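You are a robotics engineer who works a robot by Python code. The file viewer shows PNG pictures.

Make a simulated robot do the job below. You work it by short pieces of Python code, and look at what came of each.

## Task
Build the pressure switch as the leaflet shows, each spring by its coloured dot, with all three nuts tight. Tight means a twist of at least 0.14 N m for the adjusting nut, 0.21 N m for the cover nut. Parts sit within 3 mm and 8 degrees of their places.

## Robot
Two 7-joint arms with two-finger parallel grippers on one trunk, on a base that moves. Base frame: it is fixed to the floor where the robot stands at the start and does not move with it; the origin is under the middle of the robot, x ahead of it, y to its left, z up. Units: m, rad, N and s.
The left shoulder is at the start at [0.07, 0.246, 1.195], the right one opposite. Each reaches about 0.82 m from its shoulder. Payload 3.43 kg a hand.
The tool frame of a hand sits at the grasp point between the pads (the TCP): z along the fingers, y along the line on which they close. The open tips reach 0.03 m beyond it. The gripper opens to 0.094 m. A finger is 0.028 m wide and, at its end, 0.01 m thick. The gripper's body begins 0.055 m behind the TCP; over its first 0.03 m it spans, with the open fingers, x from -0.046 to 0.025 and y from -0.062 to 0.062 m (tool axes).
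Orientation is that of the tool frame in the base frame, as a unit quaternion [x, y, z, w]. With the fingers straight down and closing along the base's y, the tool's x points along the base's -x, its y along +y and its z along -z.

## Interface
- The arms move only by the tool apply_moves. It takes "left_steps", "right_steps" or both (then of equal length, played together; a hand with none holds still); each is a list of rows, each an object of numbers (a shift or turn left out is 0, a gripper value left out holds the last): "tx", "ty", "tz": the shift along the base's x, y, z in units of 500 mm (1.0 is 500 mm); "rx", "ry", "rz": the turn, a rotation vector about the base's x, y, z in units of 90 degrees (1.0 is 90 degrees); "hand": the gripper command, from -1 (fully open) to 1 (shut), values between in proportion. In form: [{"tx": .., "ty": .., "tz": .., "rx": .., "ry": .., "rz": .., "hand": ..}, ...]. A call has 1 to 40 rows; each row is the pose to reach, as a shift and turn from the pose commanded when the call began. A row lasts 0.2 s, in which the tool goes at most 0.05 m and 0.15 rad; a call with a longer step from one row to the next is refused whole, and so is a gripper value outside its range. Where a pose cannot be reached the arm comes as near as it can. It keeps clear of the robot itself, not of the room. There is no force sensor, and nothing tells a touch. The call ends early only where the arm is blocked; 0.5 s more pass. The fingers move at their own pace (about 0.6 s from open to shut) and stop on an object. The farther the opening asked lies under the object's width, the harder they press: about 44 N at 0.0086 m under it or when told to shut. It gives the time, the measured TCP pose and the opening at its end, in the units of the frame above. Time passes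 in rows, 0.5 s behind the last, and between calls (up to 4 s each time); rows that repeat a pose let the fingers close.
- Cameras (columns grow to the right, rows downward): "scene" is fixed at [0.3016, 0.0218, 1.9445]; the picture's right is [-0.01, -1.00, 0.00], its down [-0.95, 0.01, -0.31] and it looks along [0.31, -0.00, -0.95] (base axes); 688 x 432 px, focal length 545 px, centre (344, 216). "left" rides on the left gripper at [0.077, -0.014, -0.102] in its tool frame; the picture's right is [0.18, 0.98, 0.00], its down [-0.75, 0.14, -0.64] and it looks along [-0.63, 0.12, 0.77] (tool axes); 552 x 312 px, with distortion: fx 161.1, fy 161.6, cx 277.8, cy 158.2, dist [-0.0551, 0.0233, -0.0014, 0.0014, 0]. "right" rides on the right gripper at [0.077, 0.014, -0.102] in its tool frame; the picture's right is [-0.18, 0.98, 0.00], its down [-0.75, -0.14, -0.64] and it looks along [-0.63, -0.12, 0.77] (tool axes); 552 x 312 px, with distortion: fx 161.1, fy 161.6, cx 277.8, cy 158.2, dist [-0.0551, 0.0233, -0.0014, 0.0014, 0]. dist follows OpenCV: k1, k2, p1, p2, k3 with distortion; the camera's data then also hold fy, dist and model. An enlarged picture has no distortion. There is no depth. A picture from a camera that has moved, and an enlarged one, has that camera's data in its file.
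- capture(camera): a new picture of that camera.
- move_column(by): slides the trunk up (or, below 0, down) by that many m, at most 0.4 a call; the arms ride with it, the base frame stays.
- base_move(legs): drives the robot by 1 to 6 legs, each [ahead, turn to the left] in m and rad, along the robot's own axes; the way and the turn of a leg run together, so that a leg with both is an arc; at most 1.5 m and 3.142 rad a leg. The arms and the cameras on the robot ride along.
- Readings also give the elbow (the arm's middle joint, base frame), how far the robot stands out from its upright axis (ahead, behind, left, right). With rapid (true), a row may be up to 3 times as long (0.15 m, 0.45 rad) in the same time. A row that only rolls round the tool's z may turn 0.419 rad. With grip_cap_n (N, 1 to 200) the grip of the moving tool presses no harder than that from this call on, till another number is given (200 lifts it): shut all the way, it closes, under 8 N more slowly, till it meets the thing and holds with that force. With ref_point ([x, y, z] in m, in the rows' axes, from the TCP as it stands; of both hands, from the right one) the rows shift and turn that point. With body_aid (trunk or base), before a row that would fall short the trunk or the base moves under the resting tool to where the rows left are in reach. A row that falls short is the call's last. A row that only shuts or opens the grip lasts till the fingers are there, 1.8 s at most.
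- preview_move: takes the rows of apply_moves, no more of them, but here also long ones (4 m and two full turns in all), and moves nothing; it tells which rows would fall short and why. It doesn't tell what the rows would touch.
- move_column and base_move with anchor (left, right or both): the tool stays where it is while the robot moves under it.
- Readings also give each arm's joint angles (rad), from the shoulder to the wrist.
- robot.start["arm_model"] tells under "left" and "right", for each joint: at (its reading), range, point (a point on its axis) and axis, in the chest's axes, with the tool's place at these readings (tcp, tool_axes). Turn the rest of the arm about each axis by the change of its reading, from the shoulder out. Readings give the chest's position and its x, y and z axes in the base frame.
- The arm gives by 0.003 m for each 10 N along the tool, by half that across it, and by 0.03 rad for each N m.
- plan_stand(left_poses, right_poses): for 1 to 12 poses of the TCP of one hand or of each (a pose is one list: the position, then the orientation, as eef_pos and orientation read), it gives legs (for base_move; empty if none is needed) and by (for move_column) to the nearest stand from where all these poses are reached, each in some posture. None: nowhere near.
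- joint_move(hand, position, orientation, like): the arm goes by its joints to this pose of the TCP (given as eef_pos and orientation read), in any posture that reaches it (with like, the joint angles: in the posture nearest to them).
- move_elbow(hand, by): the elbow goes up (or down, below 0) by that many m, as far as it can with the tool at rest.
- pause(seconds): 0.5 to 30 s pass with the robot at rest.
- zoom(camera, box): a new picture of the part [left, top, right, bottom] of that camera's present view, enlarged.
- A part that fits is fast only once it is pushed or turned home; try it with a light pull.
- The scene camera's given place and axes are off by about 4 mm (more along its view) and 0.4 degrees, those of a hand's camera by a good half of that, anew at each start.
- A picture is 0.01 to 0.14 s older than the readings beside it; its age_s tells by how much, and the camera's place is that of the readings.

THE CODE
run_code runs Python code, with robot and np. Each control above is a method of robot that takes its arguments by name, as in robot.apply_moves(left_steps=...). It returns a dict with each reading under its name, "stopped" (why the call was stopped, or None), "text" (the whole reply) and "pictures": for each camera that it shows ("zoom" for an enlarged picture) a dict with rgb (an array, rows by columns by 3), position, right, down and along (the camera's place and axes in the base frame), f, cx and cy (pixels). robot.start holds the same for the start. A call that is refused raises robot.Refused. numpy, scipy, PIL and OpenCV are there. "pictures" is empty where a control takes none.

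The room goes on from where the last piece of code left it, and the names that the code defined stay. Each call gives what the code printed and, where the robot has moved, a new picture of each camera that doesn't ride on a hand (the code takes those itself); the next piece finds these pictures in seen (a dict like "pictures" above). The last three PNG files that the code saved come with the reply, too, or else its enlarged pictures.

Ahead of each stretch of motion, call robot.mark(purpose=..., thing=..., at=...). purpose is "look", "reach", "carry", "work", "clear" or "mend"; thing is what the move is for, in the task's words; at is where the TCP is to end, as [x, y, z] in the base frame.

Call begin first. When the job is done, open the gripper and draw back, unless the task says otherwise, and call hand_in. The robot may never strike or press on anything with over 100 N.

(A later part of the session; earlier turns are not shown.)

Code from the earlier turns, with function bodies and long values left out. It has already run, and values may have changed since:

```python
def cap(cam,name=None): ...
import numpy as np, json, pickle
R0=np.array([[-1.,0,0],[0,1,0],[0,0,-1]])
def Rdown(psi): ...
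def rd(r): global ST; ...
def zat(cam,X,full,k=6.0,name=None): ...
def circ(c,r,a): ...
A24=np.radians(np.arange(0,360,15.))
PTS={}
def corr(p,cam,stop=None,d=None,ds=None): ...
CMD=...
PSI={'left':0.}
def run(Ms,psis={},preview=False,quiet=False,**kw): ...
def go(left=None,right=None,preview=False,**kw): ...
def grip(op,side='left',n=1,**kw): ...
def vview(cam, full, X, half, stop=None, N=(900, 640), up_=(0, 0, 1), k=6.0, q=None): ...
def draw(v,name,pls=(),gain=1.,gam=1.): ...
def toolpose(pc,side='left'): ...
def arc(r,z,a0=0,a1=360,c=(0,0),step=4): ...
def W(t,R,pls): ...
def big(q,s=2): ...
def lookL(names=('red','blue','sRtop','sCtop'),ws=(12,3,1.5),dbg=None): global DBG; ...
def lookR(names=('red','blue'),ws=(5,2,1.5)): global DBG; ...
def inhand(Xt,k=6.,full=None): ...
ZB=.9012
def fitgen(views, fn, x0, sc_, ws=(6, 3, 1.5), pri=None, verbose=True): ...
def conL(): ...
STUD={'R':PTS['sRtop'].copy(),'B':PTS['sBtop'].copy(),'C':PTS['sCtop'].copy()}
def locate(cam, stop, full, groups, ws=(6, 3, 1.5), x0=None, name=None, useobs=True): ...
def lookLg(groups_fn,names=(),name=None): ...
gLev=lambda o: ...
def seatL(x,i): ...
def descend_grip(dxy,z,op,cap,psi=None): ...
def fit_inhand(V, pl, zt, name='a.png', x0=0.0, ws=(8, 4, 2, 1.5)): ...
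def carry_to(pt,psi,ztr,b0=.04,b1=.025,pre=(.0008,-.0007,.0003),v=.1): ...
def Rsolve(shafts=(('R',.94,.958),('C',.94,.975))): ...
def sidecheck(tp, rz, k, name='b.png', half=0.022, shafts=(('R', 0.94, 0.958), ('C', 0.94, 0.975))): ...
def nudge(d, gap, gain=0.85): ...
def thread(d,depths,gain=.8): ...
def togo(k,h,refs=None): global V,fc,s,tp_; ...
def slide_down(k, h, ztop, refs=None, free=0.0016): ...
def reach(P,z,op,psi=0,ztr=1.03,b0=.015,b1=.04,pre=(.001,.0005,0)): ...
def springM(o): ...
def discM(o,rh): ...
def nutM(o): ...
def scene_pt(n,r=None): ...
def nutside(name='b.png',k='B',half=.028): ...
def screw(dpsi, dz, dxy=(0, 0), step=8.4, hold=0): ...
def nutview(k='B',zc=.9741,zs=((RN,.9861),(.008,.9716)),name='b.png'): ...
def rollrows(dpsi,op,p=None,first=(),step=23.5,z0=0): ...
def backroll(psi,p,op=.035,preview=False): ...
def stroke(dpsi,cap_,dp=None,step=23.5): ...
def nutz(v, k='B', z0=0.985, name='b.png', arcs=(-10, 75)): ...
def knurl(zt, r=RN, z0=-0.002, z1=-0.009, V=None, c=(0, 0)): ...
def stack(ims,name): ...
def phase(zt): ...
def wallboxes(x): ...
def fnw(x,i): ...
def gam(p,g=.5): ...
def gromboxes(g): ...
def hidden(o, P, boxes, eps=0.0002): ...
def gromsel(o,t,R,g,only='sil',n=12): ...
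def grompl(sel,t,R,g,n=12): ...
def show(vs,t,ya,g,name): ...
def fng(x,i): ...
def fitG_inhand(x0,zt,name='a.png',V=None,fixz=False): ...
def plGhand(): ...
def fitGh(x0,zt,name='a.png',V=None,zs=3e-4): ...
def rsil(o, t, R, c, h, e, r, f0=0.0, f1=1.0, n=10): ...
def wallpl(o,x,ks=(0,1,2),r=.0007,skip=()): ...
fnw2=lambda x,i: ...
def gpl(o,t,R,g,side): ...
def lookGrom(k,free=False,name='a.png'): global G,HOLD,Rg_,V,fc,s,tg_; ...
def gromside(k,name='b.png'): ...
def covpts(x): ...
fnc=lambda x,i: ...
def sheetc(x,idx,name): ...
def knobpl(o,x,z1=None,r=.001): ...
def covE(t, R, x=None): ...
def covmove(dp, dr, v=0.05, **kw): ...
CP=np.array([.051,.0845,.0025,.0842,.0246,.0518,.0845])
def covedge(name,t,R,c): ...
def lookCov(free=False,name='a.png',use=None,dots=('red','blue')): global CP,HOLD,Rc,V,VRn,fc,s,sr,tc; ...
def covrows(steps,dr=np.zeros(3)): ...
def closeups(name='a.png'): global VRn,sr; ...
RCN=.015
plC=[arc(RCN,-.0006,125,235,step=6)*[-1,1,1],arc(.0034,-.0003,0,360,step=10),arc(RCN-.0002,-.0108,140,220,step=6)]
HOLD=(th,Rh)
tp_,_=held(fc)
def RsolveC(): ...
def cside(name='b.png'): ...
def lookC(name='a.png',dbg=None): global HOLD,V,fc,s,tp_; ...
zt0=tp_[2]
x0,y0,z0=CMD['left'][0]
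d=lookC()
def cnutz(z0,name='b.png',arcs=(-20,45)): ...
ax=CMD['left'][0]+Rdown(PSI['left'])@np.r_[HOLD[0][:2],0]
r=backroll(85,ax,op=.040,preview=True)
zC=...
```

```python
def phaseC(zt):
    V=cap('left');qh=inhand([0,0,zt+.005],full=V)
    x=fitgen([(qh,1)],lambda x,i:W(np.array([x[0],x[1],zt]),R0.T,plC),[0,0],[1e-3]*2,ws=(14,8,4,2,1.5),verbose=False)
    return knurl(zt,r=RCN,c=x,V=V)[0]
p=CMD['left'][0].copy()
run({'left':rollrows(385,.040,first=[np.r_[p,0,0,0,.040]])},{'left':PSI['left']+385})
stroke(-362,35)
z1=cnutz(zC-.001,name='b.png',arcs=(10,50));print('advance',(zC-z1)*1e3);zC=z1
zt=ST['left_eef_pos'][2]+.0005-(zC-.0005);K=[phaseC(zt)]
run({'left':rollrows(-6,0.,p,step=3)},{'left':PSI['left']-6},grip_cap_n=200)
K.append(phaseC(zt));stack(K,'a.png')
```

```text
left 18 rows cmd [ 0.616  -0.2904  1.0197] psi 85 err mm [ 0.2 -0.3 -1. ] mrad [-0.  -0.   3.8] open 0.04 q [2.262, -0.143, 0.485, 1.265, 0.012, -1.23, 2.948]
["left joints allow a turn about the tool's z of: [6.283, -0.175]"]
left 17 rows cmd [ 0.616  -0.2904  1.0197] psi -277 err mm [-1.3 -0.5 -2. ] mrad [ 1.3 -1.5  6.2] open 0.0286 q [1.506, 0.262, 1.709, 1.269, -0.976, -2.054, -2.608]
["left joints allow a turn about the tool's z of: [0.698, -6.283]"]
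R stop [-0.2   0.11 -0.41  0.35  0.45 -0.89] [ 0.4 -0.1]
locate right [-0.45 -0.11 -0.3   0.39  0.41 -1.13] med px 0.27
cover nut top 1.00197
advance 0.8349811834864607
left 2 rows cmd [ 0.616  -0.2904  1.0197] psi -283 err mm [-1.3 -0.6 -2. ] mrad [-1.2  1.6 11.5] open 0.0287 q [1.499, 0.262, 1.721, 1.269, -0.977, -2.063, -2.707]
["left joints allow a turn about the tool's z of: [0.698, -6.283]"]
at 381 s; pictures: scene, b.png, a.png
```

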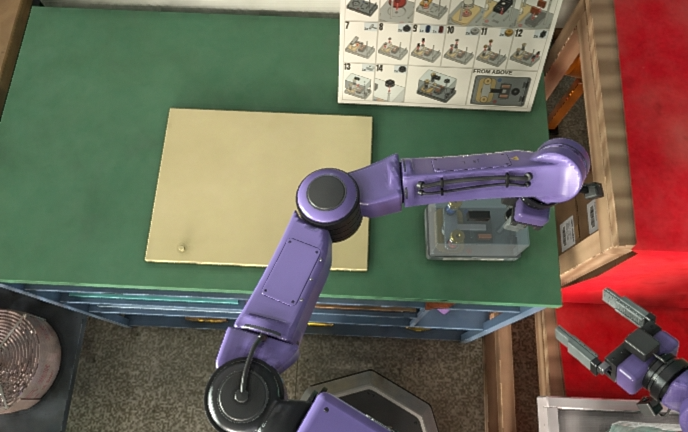

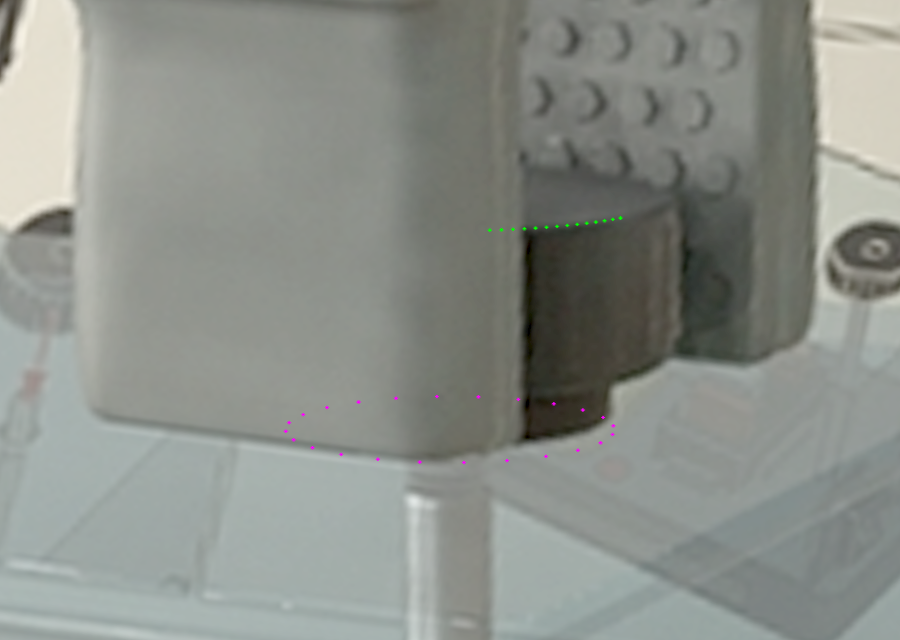

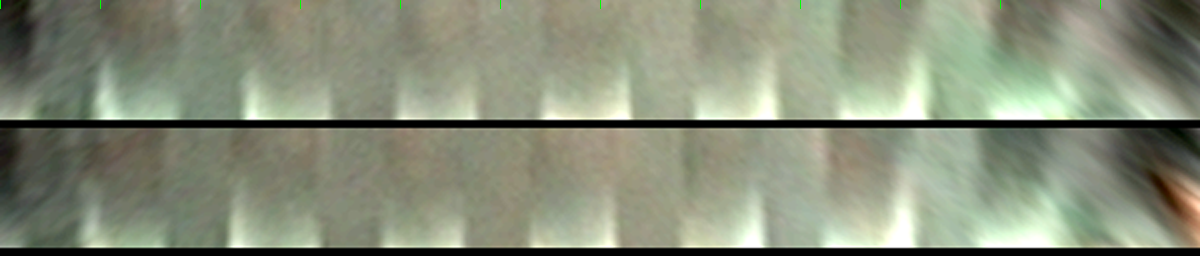

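```python
run({'left':rollrows(-6,0.,p,step=3)},{'left':PSI['left']-6})
K.append(phaseC(zt));stack(K,'a.png')
s,V,fc=lookL(('nutRtop','nutBtop'))
```

```text
left 2 rows cmd [ 0.616  -0.2904  1.0197] psi -289 err mm [-1.5 -0.9 -1.8] mrad [0.5 2.8 3.4] open 0.0286 q [1.492, 0.258, 1.731, 1.267, -0.979, -2.073, -2.813]
["left joints allow a turn about the tool's z of: [0.524, -6.283]"]
rejected nutRtop 3.48 0.5
rejected nutBtop 3.36 0.47
stop 140 [0. 0. 0. 0. 0. 0.] [] res []
tool err (array([-0.49, -0.04, -0.77]), array([-0.6,  2.4,  1.7])) tool [ 0.6156 -0.2905  1.0189]
at 381 s; pictures: scene, a.png
```

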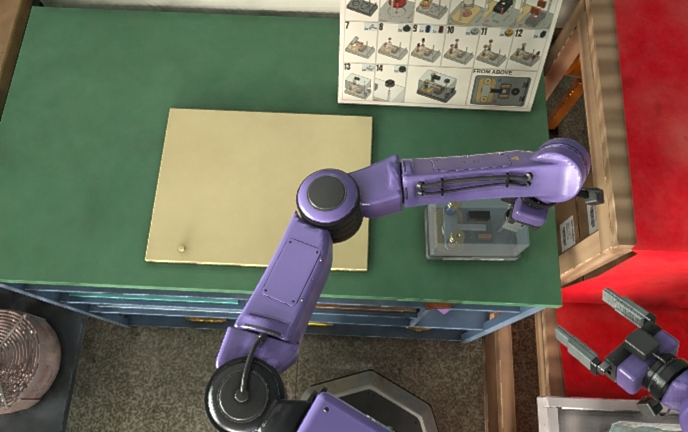

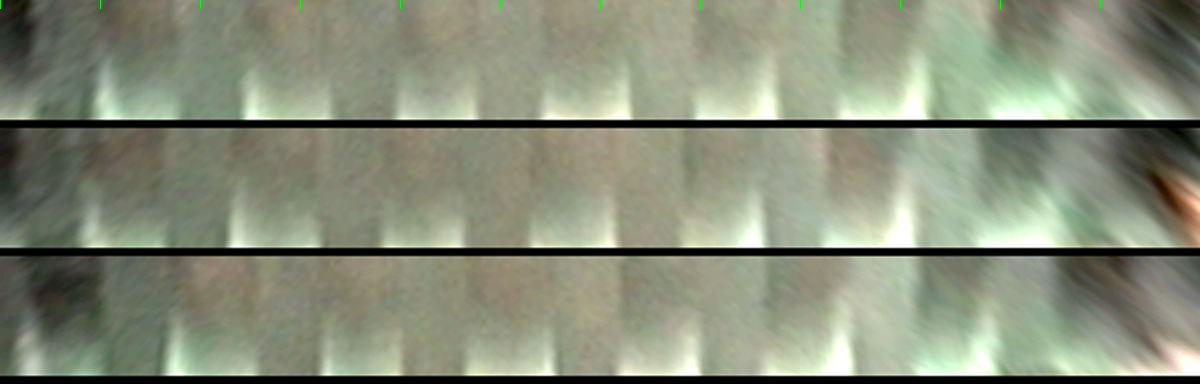

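```python
robot.mark(purpose='clear',thing='cover nut',at=[0.52,-0.03,1.12])
grip(.040)
K.append(phaseC(zt));stack(K,'a.png')
x0,y0,z0=CMD['left'][0]
go([dict(p=[x0,y0,1.085],b=.03,op=.05),dict(p=[.52,-.03,1.12],psi=-225,op=.094)])
sr,VRn=lookR(('red',));v=vview('right',VRn,np.array([.59,-.245,.95]),.125,sr,N=(1400,950));draw(v,'b.png',gam=.6)
Sc=corr(cap('scene'),'scene');qs1=corr(zat('scene',[.615,-.24,.95],Sc,k=4),'scene');draw(big(qs1),'c.png',gam=.7)
c,r_,e,q=scene_pt('red');print('base: red dot shift mm',np.round((c-PTS['red'])*1e3,2))
```

```text
left 1 rows cmd [ 0.616  -0.2904  1.0197] psi -289 err mm [ 0.2 -0.2  1. ] mrad [2.1 4.  0.6] open 0.0403 q [1.496, 0.258, 1.733, 1.262, -0.976, -2.079, -2.817]
["left joints allow a turn about the tool's z of: [0.524, -6.283]"]
left 12 rows cmd [ 0.52 -0.03  1.12] psi -225 err mm [-2.   0.2  0.9] mrad [-2.9  3.4 -0.5] open 0.0922 q [2.053, 1.161, 1.499, 2.325, -0.45, -2.11, -1.492]
["left joints allow a turn about the tool's z of: [2.094, -4.887]"]
R stop [-0.27  0.14 -0.49  0.32  0.55 -0.83] [ 0.5 -0.1]
base: red dot shift mm [ 0.04 -0.15  0.  ]
at 385 s; pictures: scene, a.png, b.png, c.png
```

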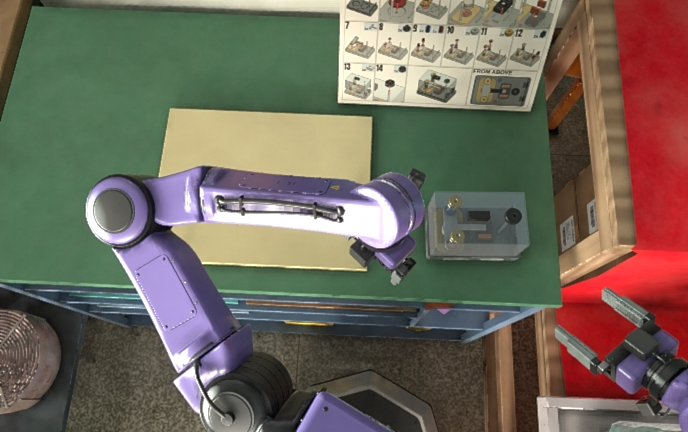

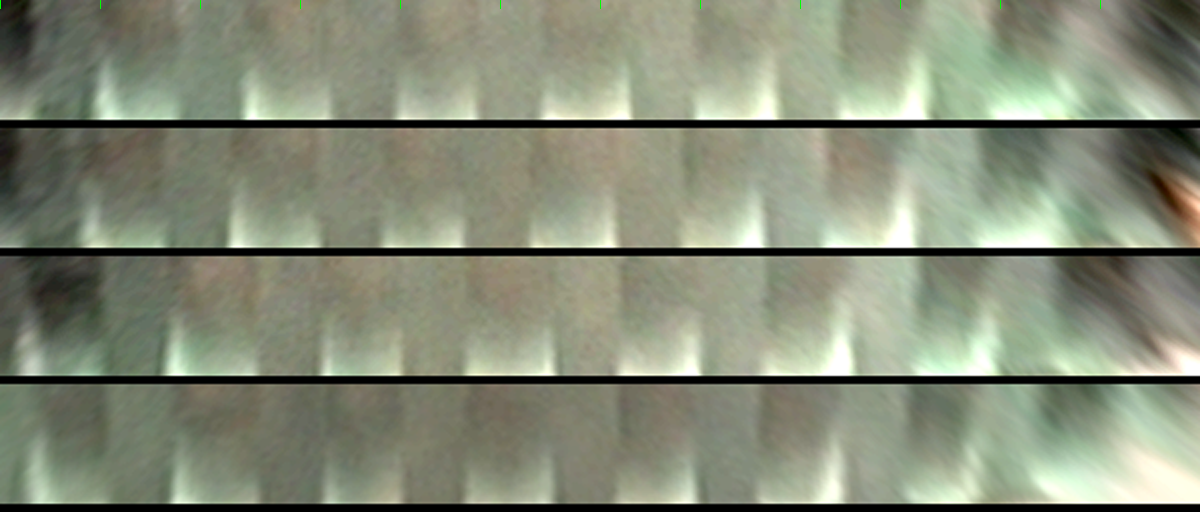

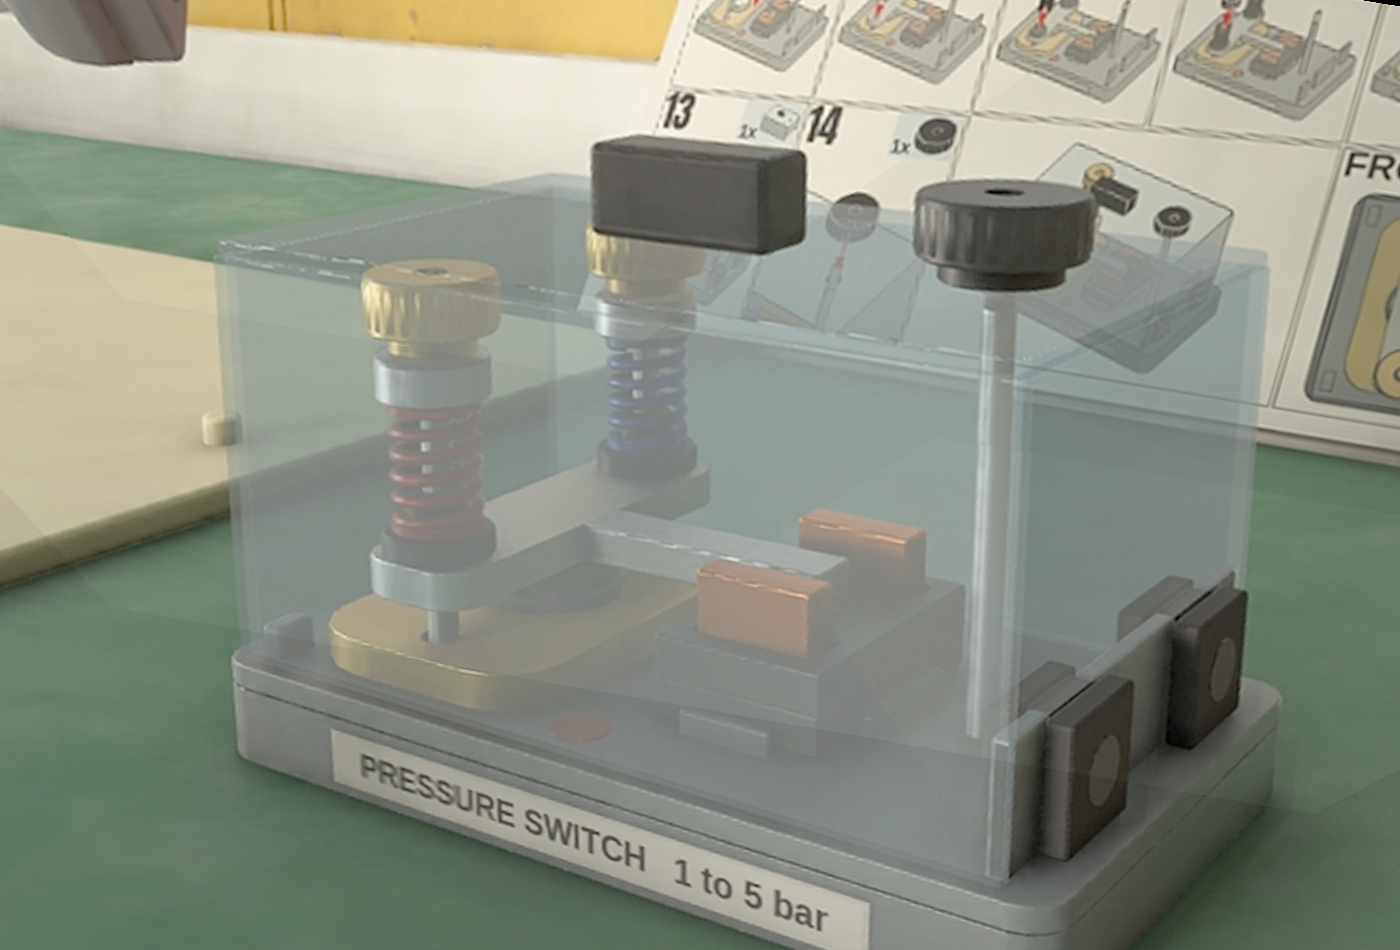

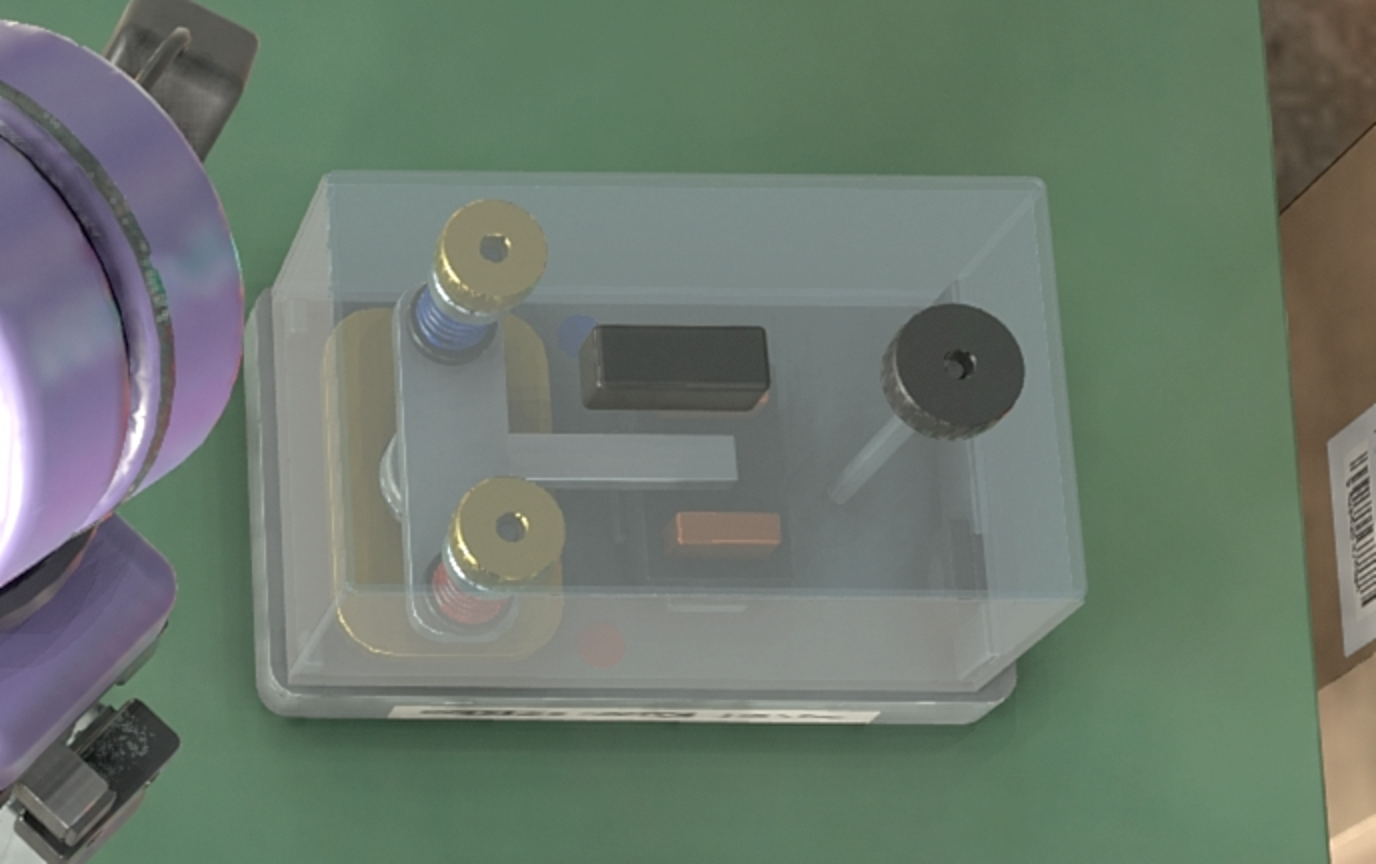

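Request:
hand_in()

```text
Handed in.
```

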